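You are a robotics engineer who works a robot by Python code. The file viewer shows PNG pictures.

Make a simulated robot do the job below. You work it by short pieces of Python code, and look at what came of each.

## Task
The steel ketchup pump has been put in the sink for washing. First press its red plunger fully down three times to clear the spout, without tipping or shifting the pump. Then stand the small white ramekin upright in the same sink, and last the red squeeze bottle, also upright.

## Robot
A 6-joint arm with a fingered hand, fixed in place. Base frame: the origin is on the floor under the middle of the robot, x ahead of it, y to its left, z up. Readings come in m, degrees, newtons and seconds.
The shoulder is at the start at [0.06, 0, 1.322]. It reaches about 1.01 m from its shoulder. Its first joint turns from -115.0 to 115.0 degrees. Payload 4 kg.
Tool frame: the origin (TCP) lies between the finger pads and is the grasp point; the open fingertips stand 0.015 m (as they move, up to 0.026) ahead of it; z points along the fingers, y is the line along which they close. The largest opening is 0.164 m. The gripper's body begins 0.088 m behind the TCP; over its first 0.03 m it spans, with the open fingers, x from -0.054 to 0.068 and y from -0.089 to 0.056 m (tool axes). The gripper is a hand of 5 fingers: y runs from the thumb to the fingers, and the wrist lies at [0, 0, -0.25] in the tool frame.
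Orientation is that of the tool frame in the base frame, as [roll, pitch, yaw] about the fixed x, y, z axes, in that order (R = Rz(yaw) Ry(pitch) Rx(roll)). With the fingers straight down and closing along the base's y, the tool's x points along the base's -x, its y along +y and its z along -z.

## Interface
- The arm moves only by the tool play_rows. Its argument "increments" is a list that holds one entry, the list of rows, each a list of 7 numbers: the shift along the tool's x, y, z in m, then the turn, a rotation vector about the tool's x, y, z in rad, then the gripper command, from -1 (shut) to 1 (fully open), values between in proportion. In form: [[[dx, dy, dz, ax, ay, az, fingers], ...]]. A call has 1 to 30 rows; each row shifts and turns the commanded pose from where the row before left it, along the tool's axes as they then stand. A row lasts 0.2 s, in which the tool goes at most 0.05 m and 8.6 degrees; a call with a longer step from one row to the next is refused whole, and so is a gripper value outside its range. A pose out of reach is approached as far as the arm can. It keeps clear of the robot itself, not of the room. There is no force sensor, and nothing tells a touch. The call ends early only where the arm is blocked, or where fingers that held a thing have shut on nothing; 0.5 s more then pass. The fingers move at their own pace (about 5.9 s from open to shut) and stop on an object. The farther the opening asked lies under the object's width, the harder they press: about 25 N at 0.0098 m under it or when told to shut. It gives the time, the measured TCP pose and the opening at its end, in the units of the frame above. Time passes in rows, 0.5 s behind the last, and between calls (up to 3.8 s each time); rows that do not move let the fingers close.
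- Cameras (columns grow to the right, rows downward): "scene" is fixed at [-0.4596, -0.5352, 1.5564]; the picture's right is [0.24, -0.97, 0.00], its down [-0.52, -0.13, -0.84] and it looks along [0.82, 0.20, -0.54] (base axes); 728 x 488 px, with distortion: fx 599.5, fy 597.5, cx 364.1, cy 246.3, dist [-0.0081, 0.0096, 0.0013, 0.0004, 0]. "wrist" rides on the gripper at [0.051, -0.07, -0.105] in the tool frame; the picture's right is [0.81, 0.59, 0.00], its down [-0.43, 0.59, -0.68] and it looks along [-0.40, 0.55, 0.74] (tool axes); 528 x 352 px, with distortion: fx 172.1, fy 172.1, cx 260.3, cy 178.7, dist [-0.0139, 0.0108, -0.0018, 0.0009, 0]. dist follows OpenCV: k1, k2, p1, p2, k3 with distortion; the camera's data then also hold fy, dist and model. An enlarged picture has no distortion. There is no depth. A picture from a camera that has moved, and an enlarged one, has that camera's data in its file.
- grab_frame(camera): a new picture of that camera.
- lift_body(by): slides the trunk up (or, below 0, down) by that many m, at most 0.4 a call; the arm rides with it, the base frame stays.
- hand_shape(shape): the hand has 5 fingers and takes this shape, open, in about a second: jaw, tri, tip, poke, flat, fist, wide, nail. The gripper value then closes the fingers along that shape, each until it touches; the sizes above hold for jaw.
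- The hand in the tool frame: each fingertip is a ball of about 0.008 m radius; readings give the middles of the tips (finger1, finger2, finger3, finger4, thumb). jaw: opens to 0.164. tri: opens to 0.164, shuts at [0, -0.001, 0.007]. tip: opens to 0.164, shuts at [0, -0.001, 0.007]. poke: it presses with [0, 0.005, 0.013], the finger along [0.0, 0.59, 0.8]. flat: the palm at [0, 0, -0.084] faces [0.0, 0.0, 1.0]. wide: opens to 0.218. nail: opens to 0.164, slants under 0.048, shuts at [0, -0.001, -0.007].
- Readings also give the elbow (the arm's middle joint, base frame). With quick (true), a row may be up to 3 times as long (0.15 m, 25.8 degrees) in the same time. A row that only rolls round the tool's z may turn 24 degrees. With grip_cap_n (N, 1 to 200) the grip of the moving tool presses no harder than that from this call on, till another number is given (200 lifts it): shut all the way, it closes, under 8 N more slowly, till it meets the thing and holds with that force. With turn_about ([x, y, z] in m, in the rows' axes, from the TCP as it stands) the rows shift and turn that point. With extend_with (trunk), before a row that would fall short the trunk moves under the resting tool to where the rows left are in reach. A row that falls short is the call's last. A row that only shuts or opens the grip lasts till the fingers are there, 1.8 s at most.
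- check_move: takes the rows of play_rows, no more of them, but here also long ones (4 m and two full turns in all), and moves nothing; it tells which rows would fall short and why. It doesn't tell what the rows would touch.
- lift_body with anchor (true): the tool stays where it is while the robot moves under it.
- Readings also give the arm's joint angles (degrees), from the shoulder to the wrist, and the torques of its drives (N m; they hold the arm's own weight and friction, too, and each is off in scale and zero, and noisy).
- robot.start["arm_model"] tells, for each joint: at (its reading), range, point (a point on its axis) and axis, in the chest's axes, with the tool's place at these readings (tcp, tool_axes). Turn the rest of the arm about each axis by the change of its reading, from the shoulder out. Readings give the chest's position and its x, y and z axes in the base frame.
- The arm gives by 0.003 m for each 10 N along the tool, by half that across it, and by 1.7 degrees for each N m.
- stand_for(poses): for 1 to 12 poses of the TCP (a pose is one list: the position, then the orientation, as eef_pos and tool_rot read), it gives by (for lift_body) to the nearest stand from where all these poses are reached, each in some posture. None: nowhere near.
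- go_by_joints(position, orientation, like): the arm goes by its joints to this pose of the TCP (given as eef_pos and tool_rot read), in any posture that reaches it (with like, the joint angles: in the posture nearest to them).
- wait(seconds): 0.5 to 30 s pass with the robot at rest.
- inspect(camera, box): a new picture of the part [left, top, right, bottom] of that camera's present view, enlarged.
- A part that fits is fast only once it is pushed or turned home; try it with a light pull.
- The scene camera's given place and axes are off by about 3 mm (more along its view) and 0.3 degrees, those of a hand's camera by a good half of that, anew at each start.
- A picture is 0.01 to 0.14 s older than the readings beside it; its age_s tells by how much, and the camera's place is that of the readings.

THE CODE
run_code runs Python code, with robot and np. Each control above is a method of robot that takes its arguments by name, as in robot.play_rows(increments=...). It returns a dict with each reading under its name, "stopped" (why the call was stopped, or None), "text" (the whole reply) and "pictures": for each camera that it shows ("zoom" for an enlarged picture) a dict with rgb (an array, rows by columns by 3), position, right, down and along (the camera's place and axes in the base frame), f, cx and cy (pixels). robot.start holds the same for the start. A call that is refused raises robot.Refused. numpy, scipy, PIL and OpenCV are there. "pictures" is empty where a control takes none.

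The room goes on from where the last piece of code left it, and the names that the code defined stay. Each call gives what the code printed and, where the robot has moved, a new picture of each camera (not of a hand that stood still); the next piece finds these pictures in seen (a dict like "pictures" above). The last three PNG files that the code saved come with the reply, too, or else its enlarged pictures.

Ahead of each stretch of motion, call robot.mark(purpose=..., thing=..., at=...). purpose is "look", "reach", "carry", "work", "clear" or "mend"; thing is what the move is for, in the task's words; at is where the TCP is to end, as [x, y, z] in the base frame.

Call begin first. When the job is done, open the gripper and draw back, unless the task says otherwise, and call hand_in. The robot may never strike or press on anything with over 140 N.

Request:
begin()

```text
The code runs in /workdir/runs/start0.
t: 0.0
eef_pos: [0.5031, 0.0103, 1.1354]
tool_rot: [-180.0, -0.1, -179.9]
finger_gap: 0.1642
shape: jaw
fingertips: [[0.0859, -0.0283, 0.0067], [0.053, 0.0728, 0.0071], [-0.053, 0.0731, 0.0073], [-0.0853, -0.0276, 0.0071], [-0.0005, -0.0901, 0.0067]]
joint angles: [-1.1, 15.6, 0.0, 120.5, 0.0, 43.9, -88.9]
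joint torques: [-0.48, -17.22, -0.83, -8.29, -0.18, -0.06, 0.14]
elbow: [0.1917, 0.0028, 1.6516]
trunk travel left (down, up): [-0.85, 0.14]
chest position: [0.0005, -0.0, 1.3214]
chest axes: [[1.0, 0.0004, -0.0012], [-0.0004, 1.0, -0.0009], [0.0012, 0.0009, 1.0]]
at 0 s; pictures: scene, wrist
```

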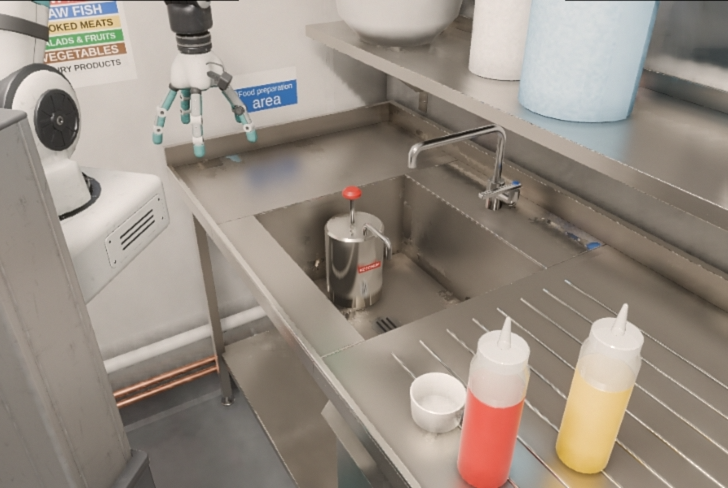

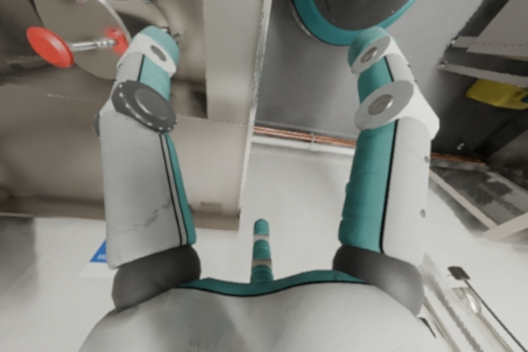

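```python
import numpy as np, cv2
from PIL import Image
s=robot.start
for k,v in s.items():
    if k!='pictures': print(k, v)
for c,p in s['pictures'].items():
    print(c,{k:v for k,v in p.items() if k!='rgb'})
z1=robot.inspect(camera='scene',box=[290,170,440,340])
z2=robot.inspect(camera='scene',box=[390,290,670,488])
z3=robot.inspect(camera='wrist',box=[0,0,180,120])
for z in (z1,z2,z3):
    p=z['pictures']['zoom']; print({k:(v if k!='rgb' else v.shape) for k,v in p.items()})
```

```text
stopped None
text t: 0.0
eef_pos: [0.5031, 0.0103, 1.1354]
tool_rot: [-180.0, -0.1, -179.9]
finger_gap: 0.1642
shape: jaw
fingertips: [[0.0859, -0.0283, 0.0067], [0.053, 0.0728, 0.0071], [-0.053, 0.0731, 0.0073], [-0.0853, -0.0276, 0.0071], [-0.0005, -0.0901, 0.0067]]
joint angles: [-1.1, 15.6, 0.0, 120.5, 0.0, 43.9, -88.9]
joint torques: [-0.48, -17.22, -0.83, -8.29, -0.18, -0.06, 0.14]
elbow: [0.1917, 0.0028, 1.6516]
trunk travel left (down, up): [-0.85, 0.14]
chest position: [0.0005, -0.0, 1.3214]
chest axes: [[1.0, 0.0004, -0.0012], [-0.0004, 1.0, -0.0009], [0.0012, 0.0009, 1.0]]
t 0.0
eef_pos [0.5031, 0.0103, 1.1354]
tool_rot [-180.0, -0.1, -179.9]
finger_gap 0.1642
shape jaw
fingertips [[0.0859, -0.0283, 0.0067], [0.053, 0.0728, 0.0071], [-0.053, 0.0731, 0.0073], [-0.0853, -0.0276, 0.0071], [-0.0005, -0.0901, 0.0067]]
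joint angles [-1.1, 15.6, 0.0, 120.5, 0.0, 43.9, -88.9]
joint torques [-0.48, -17.22, -0.83, -8.29, -0.18, -0.06, 0.14]
elbow [0.1917, 0.0028, 1.6516]
trunk travel left (down, up) [-0.85, 0.14]
chest position [0.0005, -0.0, 1.3214]
chest axes [[1.0, 0.0004, -0.0012], [-0.0004, 1.0, -0.0009], [0.0012, 0.0009, 1.0]]
arm_model {'at': [-1.13, 15.58, 0.0, 120.54, -0.01, 43.89, -88.9], 'range': [[-112.0, 112.0], [-18.0, 155.0], [0.0, 0.0], [2.0, 147.0], [-164.0, 164.0], [-81.0, 81.0], [-172.0, 172.0]], 'point': [[0.0586, -0.001, -0.0996], [0.0585, -0.0011, 0.0004], [0.0868, -0.0007, 0.1024], [0.1903, 0.0012, 0.3299], [0.3081, 0.0036, 0.2638], [0.4989, 0.0075, 0.0659], [0.499, 0.0075, -0.0041]], 'axis': [[0.0012, 0.0009, -1.0], [-0.0196, 0.9998, 0.0008], [0.0, 0.0, 0.0], [-0.0196, 0.9998, 0.0008], [0.694, 0.0142, -0.7199], [-0.0197, 0.9998, 0.0008], [0.0011, 0.0008, -1.0]], 'slides': [False, False, False, False, False, False, False], 'tcp': [0.4992, 0.0077, -0.1841], 'tool_axes': [[-1.0, -0.0005, -0.0011], [-0.0005, 1.0, 0.0008], [0.0011, 0.0008, -1.0]]}
scene {'position': array([-0.4596, -0.5352,  1.5564]), 'right': array([ 0.24  , -0.9708,  0.    ]), 'down': array([-0.5194, -0.1284, -0.8448]), 'along': array([ 0.8201,  0.2028, -0.5351]), 'f': 599.5, 'cx': 364.1, 'cy': 246.3, 'fy': 597.5, 'dist': array([-0.0081,  0.0096,  0.0013,  0.0004,  0.    ]), 'model': 'radial', 'age_s': 0.09}
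wrist {'position': array([ 0.4509, -0.0596,  1.2405]), 'right': array([-0.8097,  0.5869, -0.0012]), 'down': array([0.4314, 0.5966, 0.6767]), 'along': array([ 0.3978,  0.5474, -0.7362]), 'f': 172.1, 'cx': 260.3, 'cy': 178.7, 'fy': 172.1, 'dist': array([-0.0139,  0.0108, -0.0018,  0.0009,  0.    ]), 'model': 'radial', 'age_s': 0.071}
{'position': array([-0.4596, -0.5352,  1.5564]), 'right': array([ 0.24  , -0.9708,  0.    ]), 'down': array([-0.5194, -0.1284, -0.8448]), 'along': array([ 0.8201,  0.2028, -0.5351]), 'f': 1705.4, 'cx': 361.3, 'cy': 218.0, 'age_s': 0.09, 'rgb': (485, 728, 3)}
{'position': array([-0.4596, -0.5352,  1.5564]), 'right': array([ 0.24  , -0.9708,  0.    ]), 'down': array([-0.5194, -0.1284, -0.8448]), 'along': array([ 0.8201,  0.2028, -0.5351]), 'f': 1464.5, 'cx': -41.5, 'cy': -106.9, 'age_s': 0.09, 'rgb': (485, 728, 3)}
{'position': array([ 0.4509, -0.0596,  1.2405]), 'right': array([-0.8097,  0.5869, -0.0012]), 'down': array([0.4314, 0.5966, 0.6767]), 'along': array([ 0.3978,  0.5474, -0.7362]), 'f': 503.2, 'cx': 753.5, 'cy': 519.7, 'age_s': 0.071, 'rgb': (354, 528, 3)}
at 0 s; pictures: 002_zoom.png, 003_zoom.png, 004_zoom.png
```

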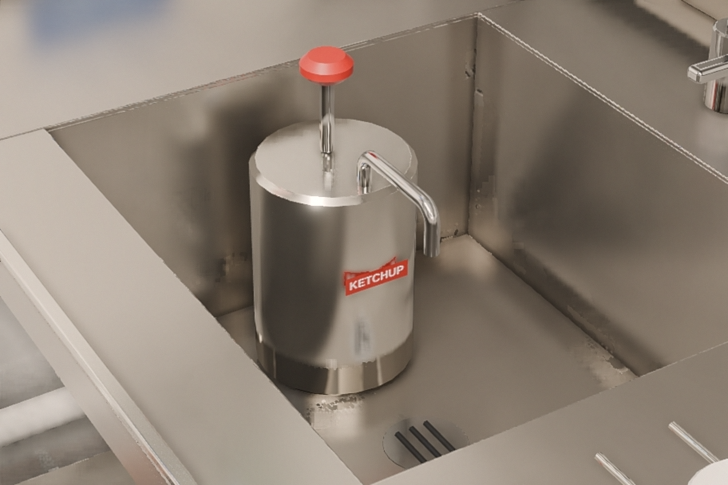

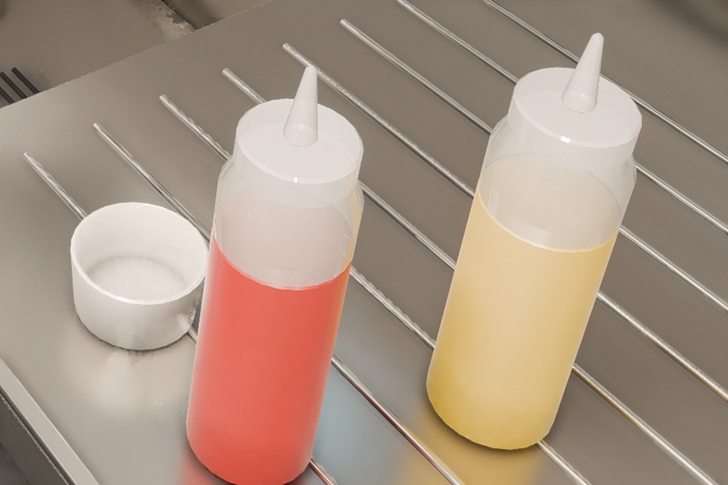

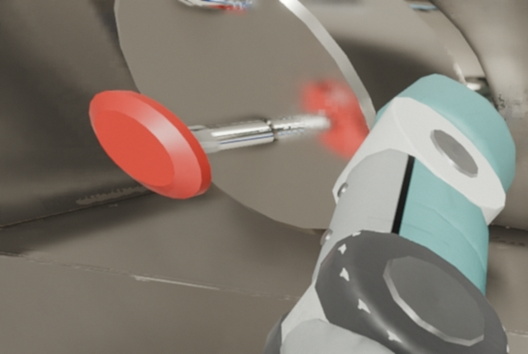

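```python
from scipy.spatial.transform import Rotation as Rot
np.set_printoptions(precision=4,suppress=True,linewidth=150)
def ray(p,u,v):
    if 'dist' in p:
        K=np.array([[p['f'],0,p['cx']],[0,p.get('fy',p['f']),p['cy']],[0,0,1]])
        x,y=cv2.undistortPoints(np.array([[[u,v]]],float),K,np.array(p['dist']))[0,0]
    else:
        x=(u-p['cx'])/p['f']; y=(v-p['cy'])/p.get('fy',p['f'])
    d=np.array(p['along'])+x*np.array(p['right'])+y*np.array(p['down'])
    return np.array(p['position']),d/np.linalg.norm(d)
def proj(p,P):
    P=np.atleast_2d(np.array(P,float)); d=P-np.array(p['position'])
    x=d@p['right']/(d@p['along']); y=d@p['down']/(d@p['along'])
    if 'dist' in p:
        k1,k2,p1,p2,k3=p['dist']; r2=x*x+y*y; k=1+k1*r2+k2*r2**2+k3*r2**3
        x,y=x*k+2*p1*x*y+p2*(r2+2*x*x), y*k+p1*(r2+2*y*y)+2*p2*x*y
    return np.stack([p['cx']+p['f']*x,p['cy']+p.get('fy',p['f'])*y],1).squeeze()
def tri(*rays):
    A=np.zeros((3,3));b=np.zeros(3)
    for o,d in rays:
        M=np.eye(3)-np.outer(d,d);A+=M;b+=M@o
    P=np.linalg.solve(A,b)
    return P,[float(np.linalg.norm(np.cross(P-o,d))) for o,d in rays]
def onz(p,u,v,z):
    o,d=ray(p,u,v); return o+d*(z-o[2])/d[2]
S0=s['pictures']['scene'];W0=s['pictures']['wrist']
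Z1,Z2,Z3=[z['pictures']['zoom'] for z in (z1,z2,z3)]
print('knob top',tri(ray(Z1,326,54),ray(Z3,133,148)))
print('rod base',tri(ray(Z1,327,152),ray(Z3,270,131)))
def zoom(cam,box):
    return robot.inspect(camera=cam,box=box)['pictures']['zoom']
Z4=zoom('wrist',[130,0,330,133])
Z5=zoom('wrist',[130,120,330,253])
Z6=zoom('scene',[150,110,330,230])
```

```text
knob top (array([ 0.7188, -0.2134,  0.9362]), [0.002047524407040231, 0.0020475244070403357])
rod base (array([ 0.7186, -0.2123,  0.845 ]), [0.003071028427417117, 0.003071028427416997])
at 0 s; pictures: 005_zoom.png, 006_zoom.png, 007_zoom.png
```

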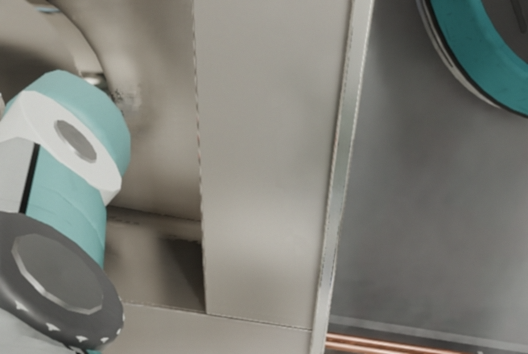

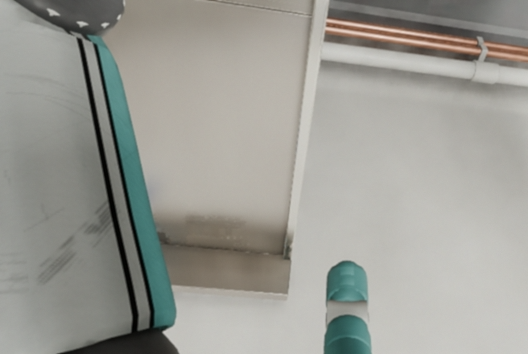

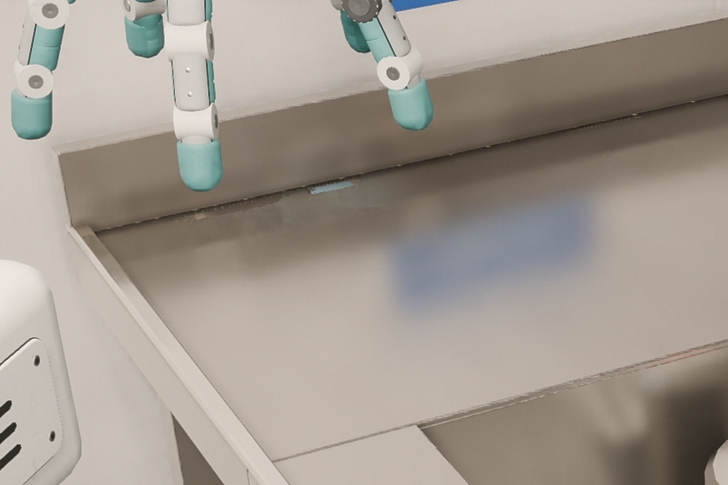

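```python
print('corner',tri(ray(Z4,206,314),ray(Z6,416,425)))
print('seam',tri(ray(Z4,310,329),ray(Z6,273,460)))
print('c2',tri(ray(Z5,284,254),ray(Z6,94,231)))
# check with fingertips
def pose(r):
    return np.array(r['eef_pos']),Rot.from_euler('xyz',r['tool_rot'],degrees=True).as_matrix()
p,R=pose(s)
print(proj(Z6,p+np.array(s['fingertips'])@R.T))
for zc in (0.85,0.86,0.87):
    print(zc,[onz(Z1,47,130,zc),onz(Z1,479,14,zc),onz(S0,547,268,zc),onz(S0,364,340,zc)])
Z7=zoom('scene',[390,110,570,230])
Z8=zoom('scene',[380,350,500,450])
Z9=zoom('scene',[340,240,560,370])
```

```text
corner (array([ 0.6322, -0.0028,  0.8879]), [0.001954418828199228, 0.0019544188281995223])
seam (array([0.5706, 0.0546, 0.8925]), [0.0017319295050809253, 0.001731929505080751])
c2 (array([0.7942, 0.2827, 0.9039]), [7.720121464133301e-05, 7.720121464127145e-05])
[[196.4552 183.5539]
 [ 27.5096 134.654 ]
 [139.5661  54.1008]
 [356.1898  48.453 ]
 [406.3263 122.9453]]
0.85 [array([0.694 , 0.0229, 0.85  ]), array([ 1.0032, -0.2892,  0.85  ]), array([ 0.6325, -0.6577,  0.85  ]), array([ 0.3221, -0.3417,  0.85  ])]
0.86 [array([0.6777, 0.015 , 0.86  ]), array([ 0.9825, -0.2927,  0.86  ]), array([ 0.617, -0.656,  0.86 ]), array([ 0.311 , -0.3444,  0.86  ])]
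0.87 [array([0.6613, 0.0071, 0.87  ]), array([ 0.9618, -0.2962,  0.87  ]), array([ 0.6015, -0.6542,  0.87  ]), array([ 0.2999, -0.3472,  0.87  ])]
at 0 s; pictures: 008_zoom.png, 009_zoom.png, 010_zoom.png
```

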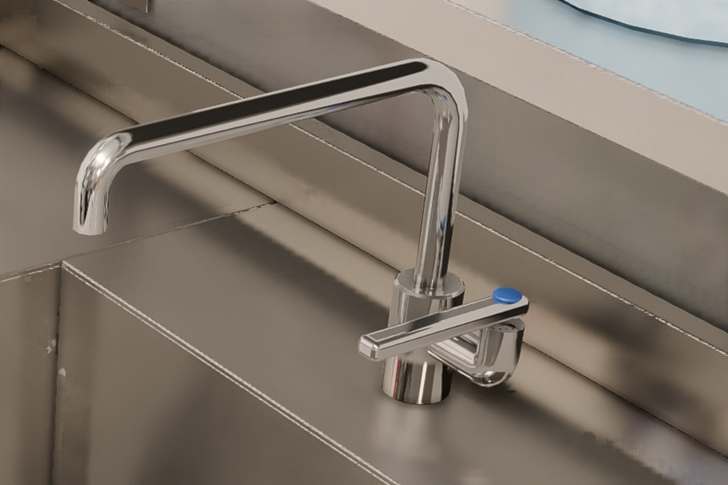

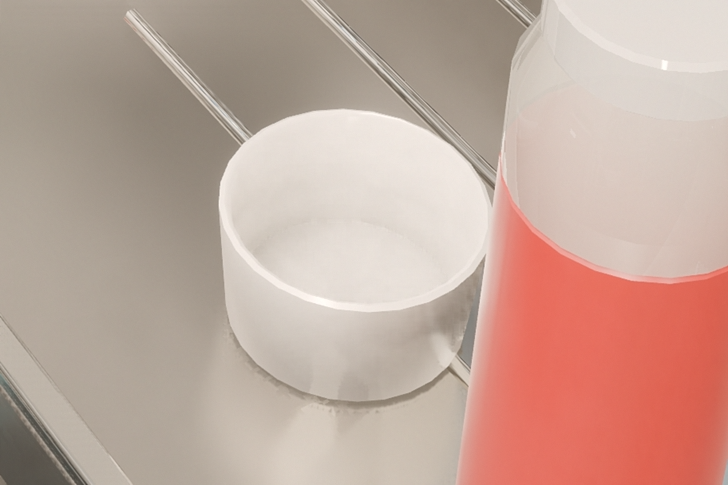

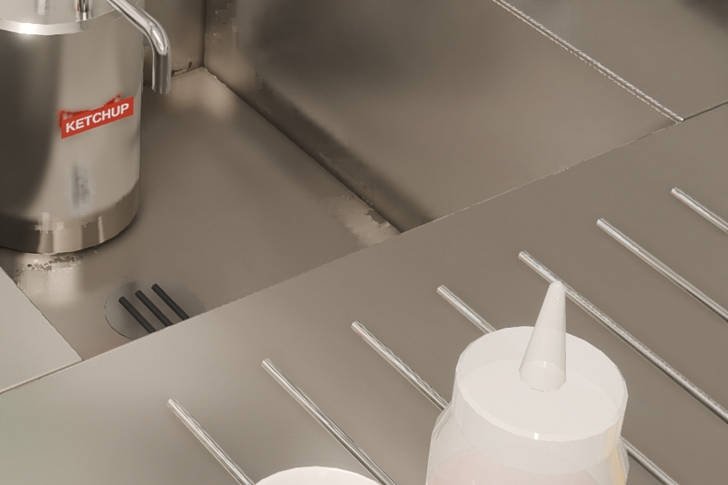

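```python
ZA=zoom('scene',[140,90,265,173])
print(ZA['f'])
tips=p+np.array(s['fingertips'])@R.T
uv=proj(ZA,tips);print(uv)
def draw(p,pts,name,rad=None,col=(255,0,0)):
    im=p['rgb'].copy()
    for i,P in enumerate(pts):
        u=proj(p,P); r=2 if rad is None else rad*p['f']/((P-p['position'])@p['along'])
        cv2.circle(im,(int(round(u[0])),int(round(u[1]))),int(round(r)),col,1)
    Image.fromarray(im).save(name)
draw(ZA,tips,'a.png',0.008)
ZB=zoom('wrist',[110,10,410,260])
draw(ZB,tips,'b.png',0.008)
```

```text
3477.2
[[340.2339 381.8544]
 [ 96.3642 311.2684]
 [258.1156 194.9913]
 [570.8076 186.839 ]
 [643.1787 294.3671]]
at 0 s; pictures: a.png, b.png
```

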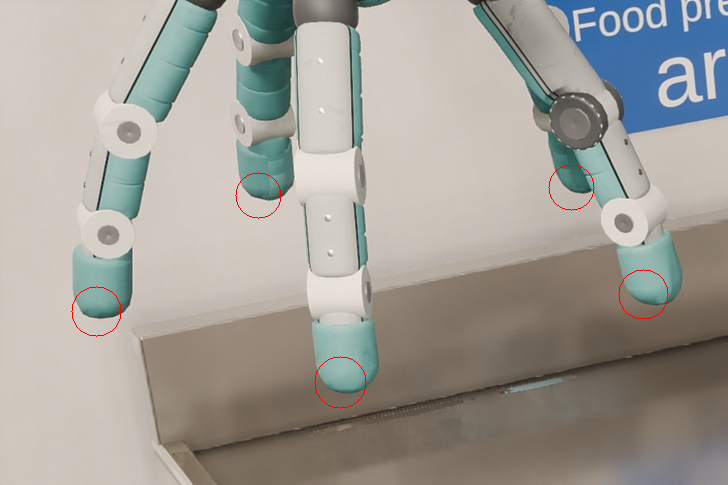

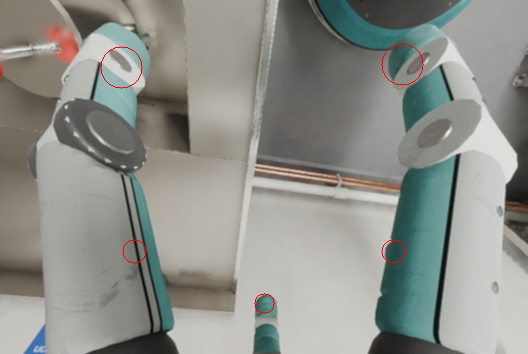

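```python
def fix(p,du=6/3477,dv=-15/3477):
    q=dict(p); r,d,a=[np.array(p[k]) for k in ('right','down','along')]
    a2=a-du*r-dv*d; a2/=np.linalg.norm(a2)
    Rm=Rot.from_rotvec(np.cross(a,a2)).as_matrix()
    q['right'],q['down'],q['along']=Rm@r,Rm@d,Rm@a
    return q
print(proj(fix(ZA),tips))
F1,F2,F6,F7,F8,F9,FS=[fix(z) for z in (Z1,Z2,Z6,Z7,Z8,Z9,S0)]
print('knob top',tri(ray(F1,326,54),ray(Z3,133,148)))
print('rod base',tri(ray(F1,327,152),ray(Z3,270,131)))
print('corner',tri(ray(Z4,206,314),ray(F6,416,425)))
print('seam',tri(ray(Z4,310,329),ray(F6,273,460)))
print('c2',tri(ray(Z5,284,254),ray(F6,94,231)))
for zc in (0.88,0.89,0.90):
    c=np.array([onz(F1,47,130,zc),onz(F1,479,14,zc),onz(F9,681,121,zc),onz(F9,82,360,zc)])
    e=np.roll(c,-1,0)-c
    print(zc,c,np.linalg.norm(e,axis=1),np.degrees(np.arctan2(e[:,1],e[:,0])))
```

```text
[[346.0507 366.7514]
 [102.1746 296.1723]
 [263.7175 179.714 ]
 [576.4085 171.4372]
 [648.8834 279.0853]]
knob top (array([ 0.7189, -0.2129,  0.9321]), [0.0010054619463284325, 0.0010054619463284052])
rod base (array([ 0.7194, -0.2117,  0.8398]), [8.843903788983374e-05, 8.843903789002898e-05])
corner (array([0.6356, 0.0002, 0.8794]), [0.00013439890602792693, 0.00013439890602796677])
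seam (array([0.5732, 0.0585, 0.8838]), [0.0006813389478426819, 0.0006813389478426413])
c2 (array([0.8103, 0.2982, 0.8879]), [0.0006436542898240782, 0.0006436542898240668])
0.88 [[ 0.6333 -0.0031  0.88  ]
 [ 0.925  -0.2999  0.88  ]
 [ 0.5745 -0.6481  0.88  ]
 [ 0.2815 -0.3513  0.88  ]] [0.4161 0.4941 0.417  0.495 ] [ -45.4828 -135.187   134.6375   44.7071]
0.89 [[ 0.6171 -0.011   0.89  ]
 [ 0.9045 -0.3033  0.89  ]
 [ 0.5592 -0.6464  0.89  ]
 [ 0.2705 -0.3541  0.89  ]] [0.41   0.4868 0.4109 0.4877] [ -45.4828 -135.187   134.6375   44.7071]
0.9 [[ 0.6009 -0.0189  0.9   ]
 [ 0.8841 -0.3068  0.9   ]
 [ 0.5439 -0.6448  0.9   ]
 [ 0.2596 -0.3568  0.9   ]] [0.4038 0.4795 0.4047 0.4803] [ -45.4828 -135.187   134.6375   44.7071]
at 0 s; pictures: none, as the robot has not moved
```

```python
ZC=0.88
A,B,C,D=np.array([onz(F1,47,130,ZC),onz(F1,479,14,ZC),onz(F9,681,121,ZC),onz(F9,82,360,ZC)])
th=np.radians(44.7); e1=np.array([np.cos(th),np.sin(th),0]); e2=np.array([np.sin(th),-np.cos(th),0])
def sk(P): return np.array([(P-D)@e1,(P-D)@e2,P[2]])
def unsk(a,b,z): P=D+a*e1+b*e2; P[2]=z; return P
def onvert(p,u,v,xy):
    o,d=ray(p,u,v); t=(np.array(xy[:2])-o[:2])@d[:2]/(d[:2]@d[:2]); P=o+t*d; return P,np.linalg.norm(P[:2]-xy[:2])
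print('floor',onvert(F1,469,234,B))
pump=np.array([0.719,-0.2125,0.932]); print('pump',sk(pump))
def circ(p,pts,z):
    Q=np.array([onz(p,u,v,z) for u,v in pts])[:,:2]
    M=np.c_[2*Q,np.ones(len(Q))]; sol=np.linalg.lstsq(M,(Q**2).sum(1),rcond=None)[0]
    c=sol[:2]; r=np.sqrt(sol[2]+c@c); return c,round(r,4),round(np.std(np.linalg.norm(Q-c,axis=1)),5)
for z in (0.63,0.64,0.65,0.66,0.67): print(z,circ(F1,[(259,362),(283,386),(330,396),(380,387),(408,364)],z))
print('lid',circ(F1,[(255,160),(275,131),(335,119),(390,132),(412,160),(385,188),(330,197),(275,184)],0.84))
tapb=circ(F7,[(383,389),(397,401),(420,404),(440,401),(449,392)],ZC);print('tap',tapb,sk(np.r_[tapb[0],0]))
print('tap top',onvert(F7,447,75,tapb[0]))
print('ramekin base',circ(F8,[(232,330),(262,371),(310,396),(360,401),(410,392),(445,371)],ZC+0.003))
for z in (0.915,0.92,0.925,0.93,0.935): print(z,circ(F8,[(219,205),(240,148),(290,117),(345,109),(410,124),(465,162),(492,225),(465,280),(420,304),(365,311),(300,298),(245,259)],z))
print('red base',circ(F2,[(187,432),(195,458),(215,477),(290,480),(308,462)],ZC+0.003))
print('yellow base',circ(F2,[(427,385),(436,415),(465,440),(505,450),(535,444),(553,422)],ZC+0.003))
for z in (1.06,1.07,1.08,1.09,1.10): print(z,circ(F2,[(236,133),(250,108),(285,99),(335,112),(362,147),(350,173),(315,184),(265,171)],z),circ(F2,[(513,96),(530,73),(560,68),(615,85),(641,119),(628,141),(595,147),(540,130)],z))
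```

```text
floor (array([ 0.9248, -0.2987,  0.6421]), np.float64(0.001187663549593415))
pump [0.4087 0.2091 0.932 ]
0.63 (array([ 0.7299, -0.2131]), np.float64(0.0703), np.float64(0.00041))
0.64 (array([ 0.717 , -0.2166]), np.float64(0.0695), np.float64(0.0004))
0.65 (array([ 0.7042, -0.22  ]), np.float64(0.0688), np.float64(0.0004))
0.66 (array([ 0.6914, -0.2235]), np.float64(0.068), np.float64(0.00039))
0.67 (array([ 0.6785, -0.227 ]), np.float64(0.0672), np.float64(0.00039))
lid (array([ 0.7132, -0.2187]), np.float64(0.0642), np.float64(0.00105))
tap (array([ 0.8097, -0.5294]), np.float64(0.0191), np.float64(0.00048)) [0.2502 0.4981 0.    ]
tap top (array([ 0.8096, -0.5246,  1.0719]), np.float64(0.0047266903781708405))
ramekin base (array([ 0.1499, -0.4906]), np.float64(0.036), np.float64(0.00033))
0.915 (array([ 0.1596, -0.49  ]), np.float64(0.0401), np.float64(0.00031))
0.92 (array([ 0.1548, -0.4903]), np.float64(0.0398), np.float64(0.0003))
0.925 (array([ 0.15  , -0.4907]), np.float64(0.0395), np.float64(0.0003))
0.93 (array([ 0.1451, -0.491 ]), np.float64(0.0392), np.float64(0.0003))
0.935 (array([ 0.1403, -0.4914]), np.float64(0.0389), np.float64(0.0003))
red base (array([ 0.0713, -0.5635]), np.float64(0.0329), np.float64(0.00043))
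yellow base (array([ 0.128 , -0.6911]), np.float64(0.0335), np.float64(0.00041))
1.06 (array([ 0.1131, -0.5668]), np.float64(0.0309), np.float64(0.00029)) (array([ 0.173 , -0.7036]), np.float64(0.0307), np.float64(0.00017))
1.07 (array([ 0.1015, -0.5661]), np.float64(0.0303), np.float64(0.00029)) (array([ 0.1602, -0.7002]), np.float64(0.0301), np.float64(0.00016))
1.08 (array([ 0.09  , -0.5655]), np.float64(0.0297), np.float64(0.00028)) (array([ 0.1475, -0.6968]), np.float64(0.0295), np.float64(0.00016))
1.09 (array([ 0.0785, -0.5648]), np.float64(0.029), np.float64(0.00028)) (array([ 0.1348, -0.6934]), np.float64(0.0289), np.float64(0.00016))
1.1 (array([ 0.0669, -0.5642]), np.float64(0.0284), np.float64(0.00027)) (array([ 0.122, -0.69 ]), np.float64(0.0283), np.float64(0.00015))
at 0 s; pictures: none, as the robot has not moved
```

```python
ZS=fix(zoom('scene',[290,0,500,140]))
ZT=fix(zoom('scene',[480,40,728,300]))
ZK=fix(zoom('scene',[310,178,400,243]))
def onplane(p,u,v,n,P0):
    o,d=ray(p,u,v); return o+d*((P0-o)@n)/(d@n)
print('spout end',sk(onplane(F7,90,230,e1,unsk(0.25,0,0))),sk(onplane(F7,110,145,e1,unsk(0.25,0,0))),sk(onplane(F7,430,72,e1,unsk(0.25,0,0))))
print('upstand',sk(onz(F7,275,203,ZC)))
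print('pump spout',sk(onplane(F1,432,255,e2,unsk(0,0.209,0))),sk(onplane(F1,365,192,e2,unsk(0,0.209,0))))
print('drain',sk(onz(F9,155,310,0.64)),sk(onz(F9,105,310,0.64)))
print('base',sk(np.zeros(3)))
```

```text
spout end [0.25   0.2606 1.0378] [0.25   0.2703 1.0816] [0.25   0.4787 1.078 ]
upstand [0.497  0.5897 0.88  ]
pump spout [0.2482 0.209  0.8298] [0.3481 0.209  0.8334]
drain [0.2517 0.2103 0.64  ] [0.2699 0.1797 0.64  ]
base [ 0.0471 -0.4477  0.    ]
at 0 s; pictures: 013_zoom.png, 014_zoom.png, 015_zoom.png
```

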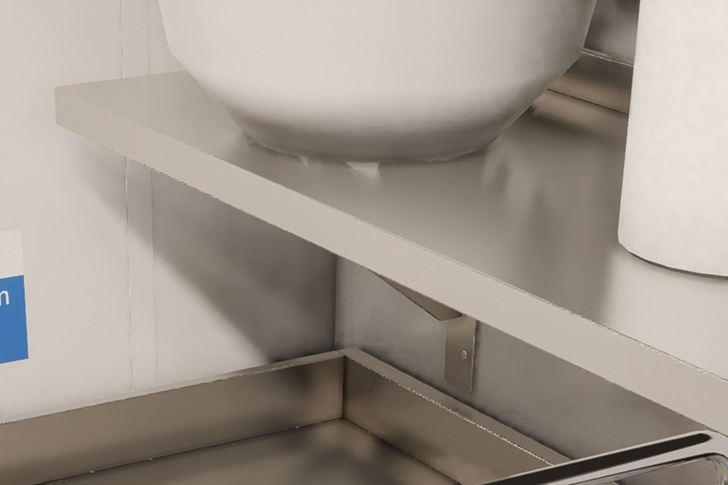

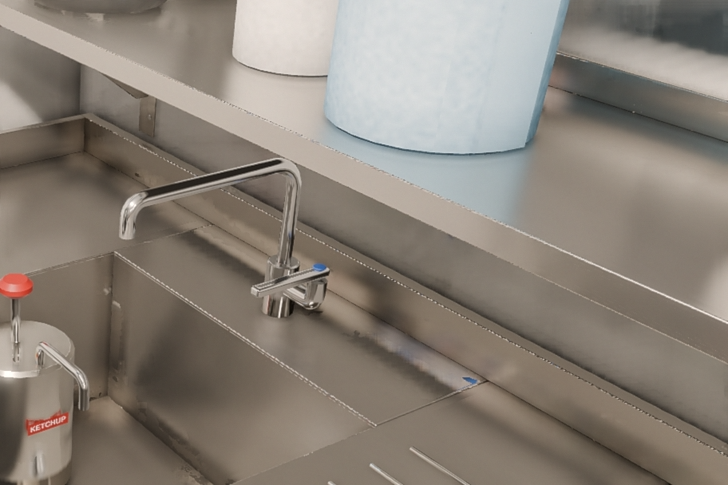

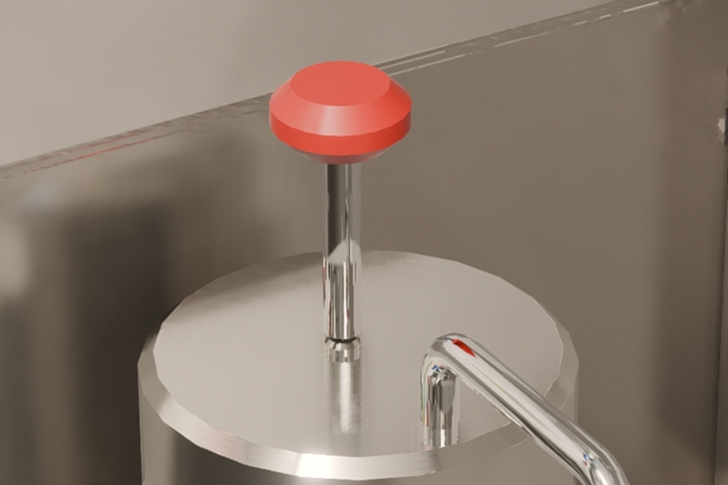

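```python
cor=sk(onz(ZS,343,417,ZC));print('corner',cor)
for a in (cor[0]-0.05,cor[0],cor[0]+0.02):
    print('shelf',sk(onplane(ZS,55,88,e1,unsk(a,0,0))),sk(onplane(ZS,56,123,e1,unsk(a,0,0))))
print('shelf back',sk(onplane(ZT,728,135,e2,unsk(0,0.59,0))),sk(onplane(ZT,728,135,e2,unsk(0,0.61,0))))
ZW=zoom('wrist',[15,15,115,82])
print(ZK['f'],ZW['f'])
print('knob flat',circ(ZK,[(291,85),(305,67),(340,61),(375,67),(390,84),(375,100),(340,106),(305,100)],0.932))
print('knob',circ(ZK,[(270,108),(290,128),(340,136),(390,127),(412,106)],0.923))
print('rod base',onvert(ZK,342,336,pump))
print('lid',circ(ZK,[(153,350),(185,295),(255,262),(400,250),(510,285),(563,360),(520,425),(400,453),(300,449),(200,415)],0.838))
```

```text
corner [0.8451 0.5913 0.88  ]
shelf [0.7951 0.2963 1.2092] [0.7951 0.2957 1.1841]
shelf [0.8451 0.32   1.1972] [0.8451 0.3193 1.1713]
shelf [0.8651 0.3295 1.1925] [0.8651 0.3288 1.1661]
shelf back [-0.1668  0.59    1.2221] [-0.1569  0.61    1.2152]
4459.6 893.6
knob flat (array([ 0.7161, -0.2132]), np.float64(0.0152), np.float64(0.00019))
knob (array([ 0.7203, -0.2121]), np.float64(0.022), np.float64(0.00022))
rod base (array([ 0.7188, -0.2119,  0.8408]), np.float64(0.0005937198383326155))
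lid (array([ 0.7175, -0.2181]), np.float64(0.0649), np.float64(0.00159))
at 0 s; pictures: 016_zoom.png
```

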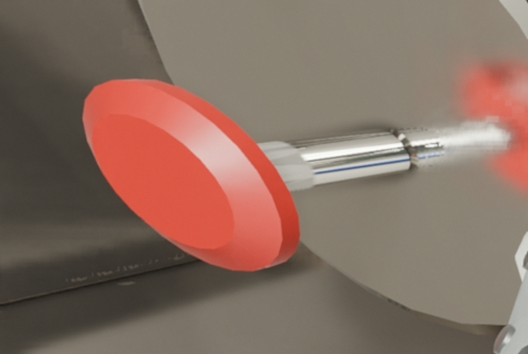

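```python
print('knob top',tri(ray(ZK,340.5,83.5),ray(ZW,165,182)))
print('rod base',tri(ray(ZK,342,335),ray(ZW,398,152)))
robot.mark(purpose='reach',thing='red plunger of the ketchup pump',at=[0.719,-0.213,0.965])
r=robot.hand_shape(shape='poke')
print(r['text'])
ZH=fix(zoom('scene',[110,0,300,170]))
W=robot.grab_frame(camera='wrist')['pictures']['wrist']
p,R=pose(r); tips=p+np.array(r['fingertips'])@R.T
draw(ZH,tips,'a.png',0.008); draw(W,tips,'b.png',0.008)
```

```text
knob top (array([ 0.7195, -0.2129,  0.9309]), [0.0007773861732742663, 0.0007773861732742679])
rod base (array([ 0.7201, -0.212 ,  0.8408]), [0.0005034951927691644, 0.0005034951927692948])
t: 1.6
eef_pos: [0.5008, 0.0091, 1.1352]
tool_rot: [-180.0, -0.1, 180.0]
finger_gap: 0.0
shape: poke
fingertips: [[0.0244, -0.0077, -0.0302], [0.0152, 0.0199, -0.0308], [-0.0148, 0.0212, -0.0291], [-0.0241, -0.0081, -0.0304], [0.0003, 0.001, 0.007]]
joint angles: [-1.1, 15.5, 0.0, 120.6, -0.1, 44.0, -88.9]
joint torques: [-0.75, -17.02, -0.8, -7.94, -0.21, -0.07, 0.18]
elbow: [0.1917, 0.0028, 1.6516]
trunk travel left (down, up): [-0.85, 0.14]
chest position: [0.0005, -0.0, 1.3214]
chest axes: [[1.0, 0.0, -0.0012], [0.0, 1.0, -0.0009], [0.0012, 0.0009, 1.0]]
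at 2 s; pictures: scene, wrist, a.png, b.png
```

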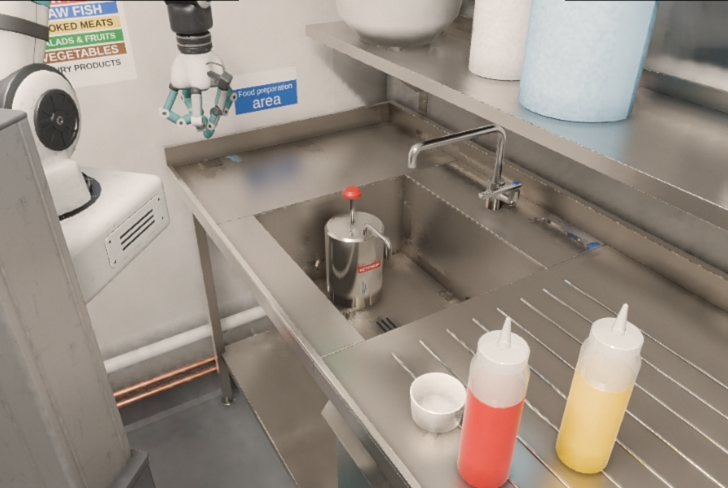

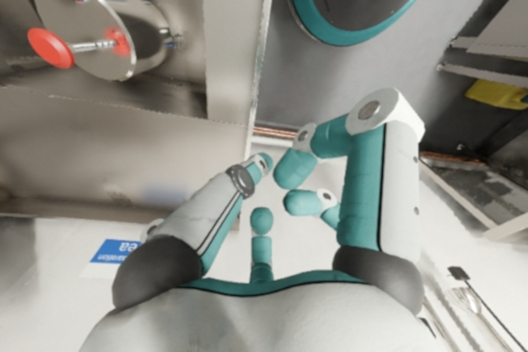

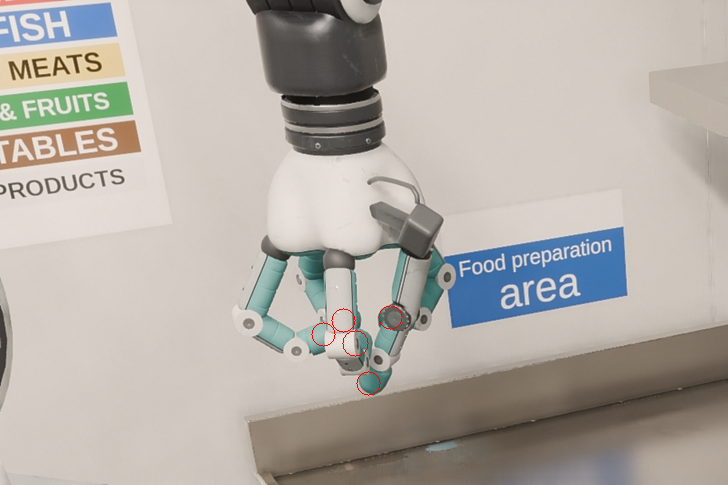

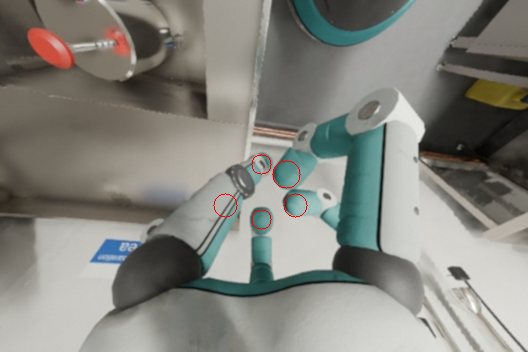

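```python
from scipy.interpolate import PchipInterpolator, CubicSpline
def ori(psi,tilt=0,tdir=0):
    # fingers down, tool y towards base angle psi; wrist leaned by tilt towards base angle tdir
    ps=np.radians(psi); y=np.array([np.cos(ps),np.sin(ps),0]); z=np.array([0,0,-1.]); R=np.c_[np.cross(y,z),y,z]
    t=np.radians(tdir); ax=np.cross([0,0,1],[np.cos(t),np.sin(t),0])
    return Rot.from_rotvec(ax*np.radians(tilt)).as_matrix()@R
cmd={'p':np.array([0.5015,0.0095,1.1355]),'R':ori(90),'g':1.0}
def plan(wps,v=0.2,w=35,nmin=2,ramp=0.5):
    # wps: list of (p,R,g); smooth path through them, eased at both ends
    P=[cmd['p']]+[np.array(x[0],float) for x in wps]; Rs=[cmd['R']]+[x[1] for x in wps]; G=[cmd['g']]+[x[2] for x in wps]
    rv=[Rot.from_matrix(Rs[0].T@R).as_rotvec() for R in Rs]
    T=[0]
    for i in range(1,len(P)):
        vi=wps[i-1][3] if len(wps[i-1])>3 else v
        T.append(T[-1]+max(np.linalg.norm(P[i]-P[i-1])/vi,np.degrees(Rot.from_matrix(Rs[i-1].T@Rs[i]).magnitude())/w,1e-3))
    f=PchipInterpolator(T,np.c_[np.array([sk(q) for q in P]),np.array(rv),G])
    rp=min(ramp,T[-1]); n=max(nmin,int(np.ceil((T[-1]+rp)/0.2)))
    while True:
        tt=np.linspace(0,1,n*20+1); fr=max(rp/(T[-1]+rp),1e-6)
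        vel=np.minimum(1,np.minimum(tt,1-tt)/fr); sarr=np.r_[0,np.cumsum((vel[1:]+vel[:-1])/2)]; sarr=sarr/sarr[-1]*T[-1]
        X=f(sarr[::20]); out=[(unsk(*x[:3]),Rs[0]@Rot.from_rotvec(x[3:6]).as_matrix(),float(np.clip(x[6],-1,1))) for x in X[1:]]
        rows=torows(out)
        if max(np.linalg.norm(q[:3]) for q in rows)<0.049 and max(np.degrees(np.linalg.norm(q[3:6])) for q in rows)<8.4: return out
        n+=1
def torows(out):
    p,R=cmd['p'],cmd['R']; rows=[]
    for q,Q,g in out:
        rows.append([float(x) for x in np.r_[R.T@(q-p),Rot.from_matrix(R.T@Q).as_rotvec(),g]]); p,R=q,Q
    return rows
def show(r):
    p,R=pose(r)
    print('t',r['t'],'stop',r['stopped'],'pos',p,'err',(p-cmd['p'])*1000,'rot err',np.degrees(Rot.from_matrix(R@cmd['R'].T).as_rotvec()).round(1),'gap',r['finger_gap'])
    print('  q',r['joint angles'],'tau',r['joint torques'],'thumb',r['fingertips'][4])
def play(out,**kw):
    for i in range(0,len(out),30):
        part=out[i:i+30]
        r=robot.play_rows(increments=[torows(part)],**kw)
        cmd['p'],cmd['R'],cmd['g']=part[-1]
        if r['stopped']: print(r['text']); break
    show(r); return r
def check(out): 
    print(robot.check_move(increments=[torows(out[:30])])['text'])
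print('spout top',onvert(ZK,452,338,unsk(0.35,0.209,0)))
knob=np.array([0.7188,-0.2130,0.931])
Rp=ori(80,18,80); tipT=np.array([0,0.001,0.007])
def presspose(h): return knob+[0,0,h+0.008]-Rp@tipT
out=plan([(presspose(0.08)+[-0.012,0.012,0],Rp,1.0),(presspose(0.015),Rp,1.0,0.12)])
print(len(out)); check(out)
robot.mark(purpose='reach',thing='red plunger of the ketchup pump',at=presspose(0.015).tolist())
r=play(out)
ZH=fix(zoom('scene',[300,150,420,230])); ZW=zoom('wrist',[190,100,340,200])
p,R=pose(r); tips=p+np.array(r['fingertips'])@R.T
draw(ZH,[tips[4],knob],'a.png',0.008); draw(ZW,[tips[4],knob],'b.png',0.008)
```

```text
spout top (array([ 0.6783, -0.2577,  0.8696]), np.float64(0.004146282977363729))
14
every row is in reach
fingertips at the last pose, as now bent (base frame): [[0.694, -0.207, 0.993], [0.708, -0.182, 0.985], [0.738, -0.186, 0.984], [0.742, -0.215, 0.993], [0.718, -0.214, 0.955]]
t 5.7 stop None pos [ 0.7171 -0.2125  0.9618] err [-1.9105 -0.6936  0.8336] rot err [0.1 0.1 0.2] gap 0.0
  q [11.6, 67.4, 0.0, 60.8, -22.4, 53.3, -78.0] tau [0.22, -30.74, -1.02, -9.04, -0.55, -0.05, 0.24] thumb [-0.0005, -0.0003, 0.007]
at 6 s; pictures: scene, wrist, a.png, b.png
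```

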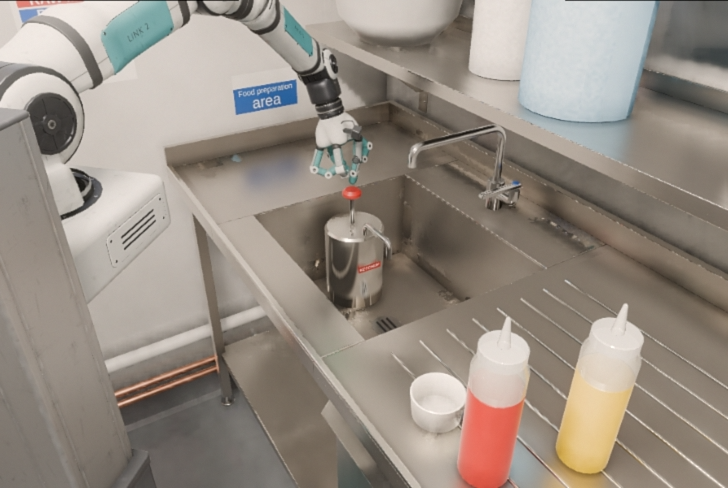

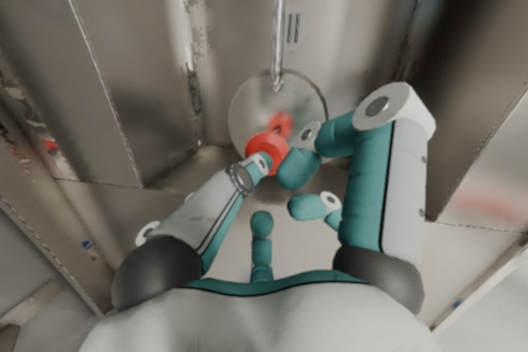

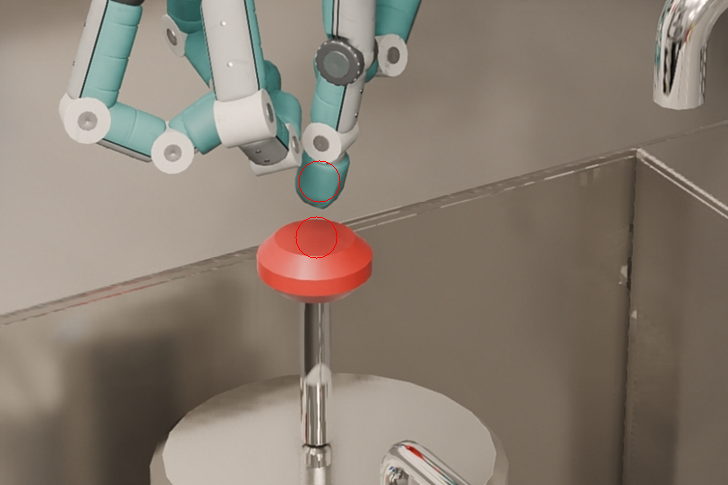

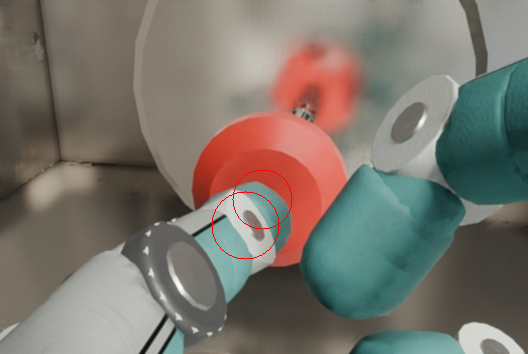

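```python
def knobmeas(name=None):
    Z=fix(zoom('scene',[290,165,425,255])); im=Z['rgb'].astype(int)
    m=((im[...,0]-im[...,1]>70)&(im[...,0]-im[...,2]>70)).astype(np.uint8)
    m=cv2.morphologyEx(m,cv2.MORPH_OPEN,np.ones((3,3)))
    n,lab,st,ce=cv2.connectedComponentsWithStats(m); k=1+np.argmax(st[1:,4]); ys,xs=np.nonzero(lab==k)
    yl=ys[xs<=xs.min()+2].mean(); yr=ys[xs>=xs.max()-2].mean()
    P,e=onvert(Z,(xs.min()+xs.max())/2,(yl+yr)/2,knob)
    if name: Image.fromarray(Z['rgb']).save(name)
    return P
k0=knobmeas('k0.png');print(k0)
P0=fix(zoom('scene',[290,170,440,340]))
robot.mark(purpose='work',thing='red plunger of the ketchup pump',at=presspose(-0.04).tolist())
r=play(plan([(presspose(-0.038),Rp,1.0)],v=0.06,ramp=0.3))
k=knobmeas('k1.png');print(k,(k-k0)*1000)
```

```text
[ 0.7186 -0.2123  0.9214]
t 7.1 stop None pos [ 0.7183 -0.2117  0.9134] err [-0.7105  0.1064  5.4336] rot err [-0.1  0.   0.2] gap 0.0
  q [11.6, 73.6, 0.0, 56.7, -23.3, 51.5, -76.8] tau [-1.06, -24.42, -0.69, -6.23, 0.11, -0.49, 0.21] thumb [-0.0001, -0.0003, 0.0057]
[ 0.7186 -0.2124  0.8901] [  0.0143  -0.052  -31.2915]
at 7 s; pictures: scene, wrist, k0.png, k1.png
```

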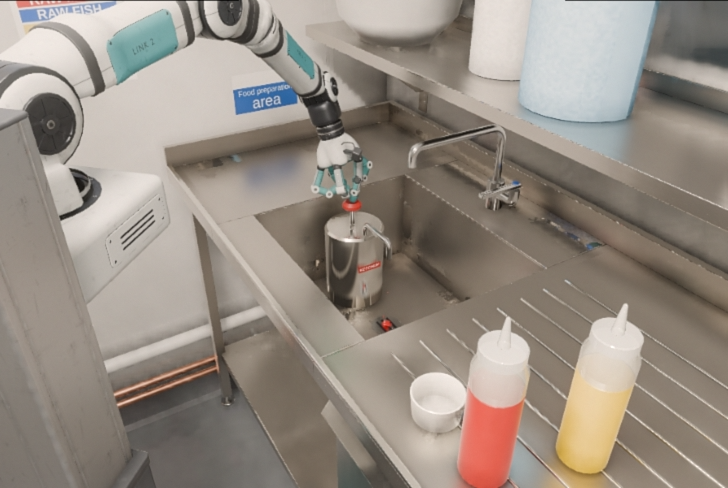

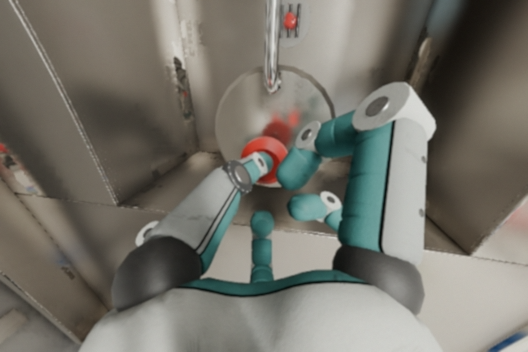

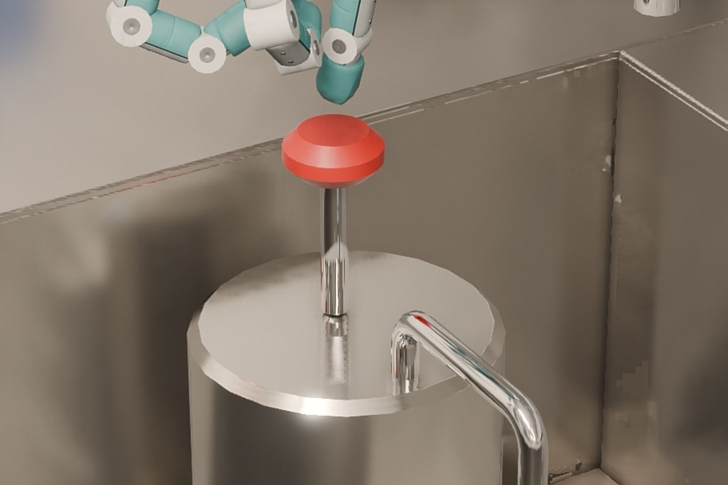

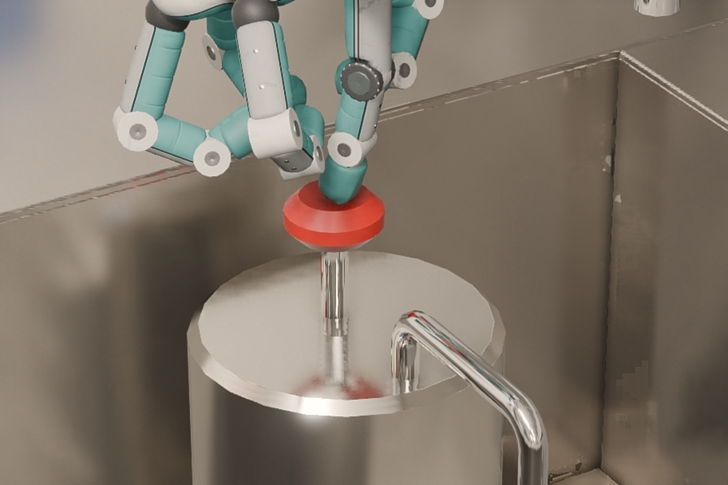

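```python
h=-0.038; last=k[2]
for i in range(4):
    h-=0.010
    robot.mark(purpose='work',thing='red plunger of the ketchup pump',at=presspose(h).tolist())
    r=play([(presspose(h),Rp,1.0)])
    k=knobmeas('k1.png');print(h,(k-k0)*1000)
    if last-k[2]<0.0065 or r['stopped']: break
    last=k[2]
```

```text
t 7.9 stop None pos [ 0.7177 -0.2117  0.9052] err [-1.3105  0.1064  7.2336] rot err [-0.1  0.   0.2] gap 0.0
  q [11.5, 75.0, 0.0, 55.5, -23.4, 51.4, -76.6] tau [-1.49, -23.24, -1.12, -6.61, 0.26, -0.94, 0.16] thumb [-0.0001, -0.0003, 0.0057]
-0.048 [ -0.013    0.0473 -39.9577]
t 8.4 stop None pos [ 0.7177 -0.2138  0.9041] err [-1.3105 -1.9936 16.1336] rot err [-0.4 -0.2  0.2] gap 0.0
  q [11.5, 75.6, 0.0, 54.6, -23.6, 51.5, -76.5] tau [-2.81, -10.94, -0.63, -1.39, 1.53, -2.03, 0.22] thumb [0.0003, 0.0004, 0.0062]
-0.058 [ -0.013    0.0473 -39.9577]
at 8 s; pictures: scene, wrist, k1.png
```

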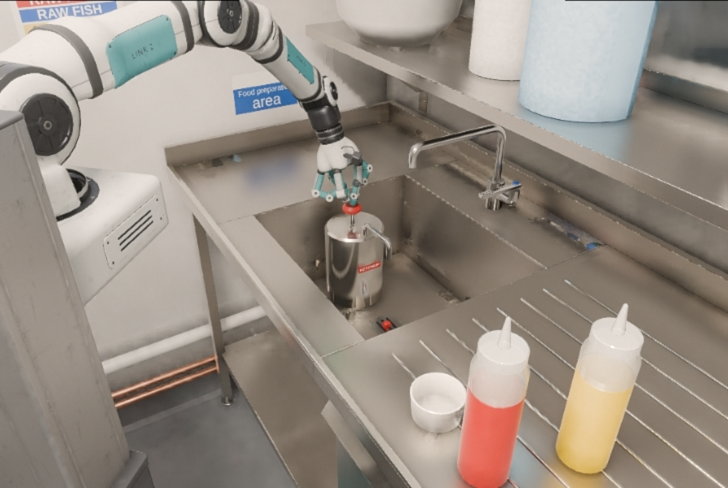

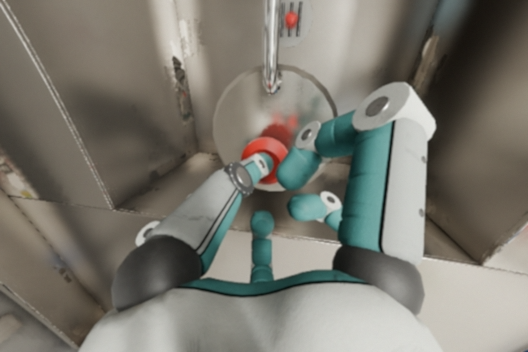

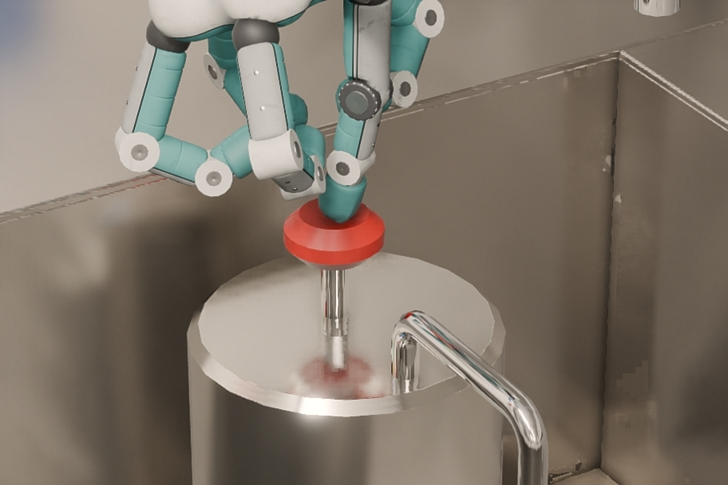

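```python
for i in (2,3):
    robot.mark(purpose='work',thing='red plunger of the ketchup pump',at=presspose(0.005).tolist())
    r=play(plan([(presspose(0.005),Rp,1.0)],v=0.09,ramp=0.3))
    k=knobmeas();print('up',(k-k0)*1000)
    if abs(k[2]-k0[2])>0.002: print('not back'); break
    robot.mark(purpose='work',thing='red plunger of the ketchup pump',at=presspose(-0.051).tolist())
    r=play(plan([(presspose(-0.051),Rp,1.0)],v=0.065,ramp=0.3))
    k=knobmeas(f'k{i}.png');print('down',i,(k-k0)*1000)
    if k0[2]-k[2]<0.0393: print('not full'); break
```

```text
t 10.2 stop None pos [ 0.7172 -0.2116  0.952 ] err [-1.8105  0.2064  1.0336] rot err [0.1 0.1 0.2] gap 0.0
  q [11.6, 68.5, 0.0, 60.4, -22.6, 52.8, -77.7] tau [-0.5, -30.29, -0.87, -9.41, -0.47, 0.17, 0.16] thumb [-0.0003, -0.0004, 0.0066]
up [-0.0002  0.0008 -0.0662]
t 11.7 stop None pos [ 0.7181 -0.2125  0.9043] err [-0.9105 -0.6936  9.3336] rot err [-0.2 -0.1  0.1] gap 0.0
  q [11.5, 75.2, 0.0, 55.1, -23.5, 51.4, -76.7] tau [-1.76, -18.25, -0.64, -4.1, 0.81, -1.09, 0.13] thumb [-0.0003, 0.0008, 0.0061]
down 2 [ -0.013    0.0472 -39.9504]
t 13.1 stop None pos [ 0.7175 -0.2116  0.9526] err [-1.5105  0.2064  1.6336] rot err [0.2 0.1 0.2] gap 0.0
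  q [11.5, 68.5, 0.0, 60.3, -22.6, 52.8, -77.7] tau [-0.16, -30.15, -0.84, -9.33, -0.4, 0.14, 0.12] thumb [0.0006, -0.001, 0.0065]
up [-0.0002  0.0008 -0.0662]
t 14.7 stop None pos [ 0.7177 -0.2126  0.9045] err [-1.3105 -0.7936  9.5336] rot err [-0.3  0.1  0. ] gap 0.0
  q [11.4, 75.3, 0.0, 54.9, -23.4, 51.6, -76.6] tau [-2.5, -19.47, -0.7, -5.08, 0.7, -1.5, 0.17] thumb [0.0002, 0.0004, 0.0064]
down 3 [ -0.0131   0.0477 -39.9882]
at 15 s; pictures: scene, wrist, k2.png, k3.png
```

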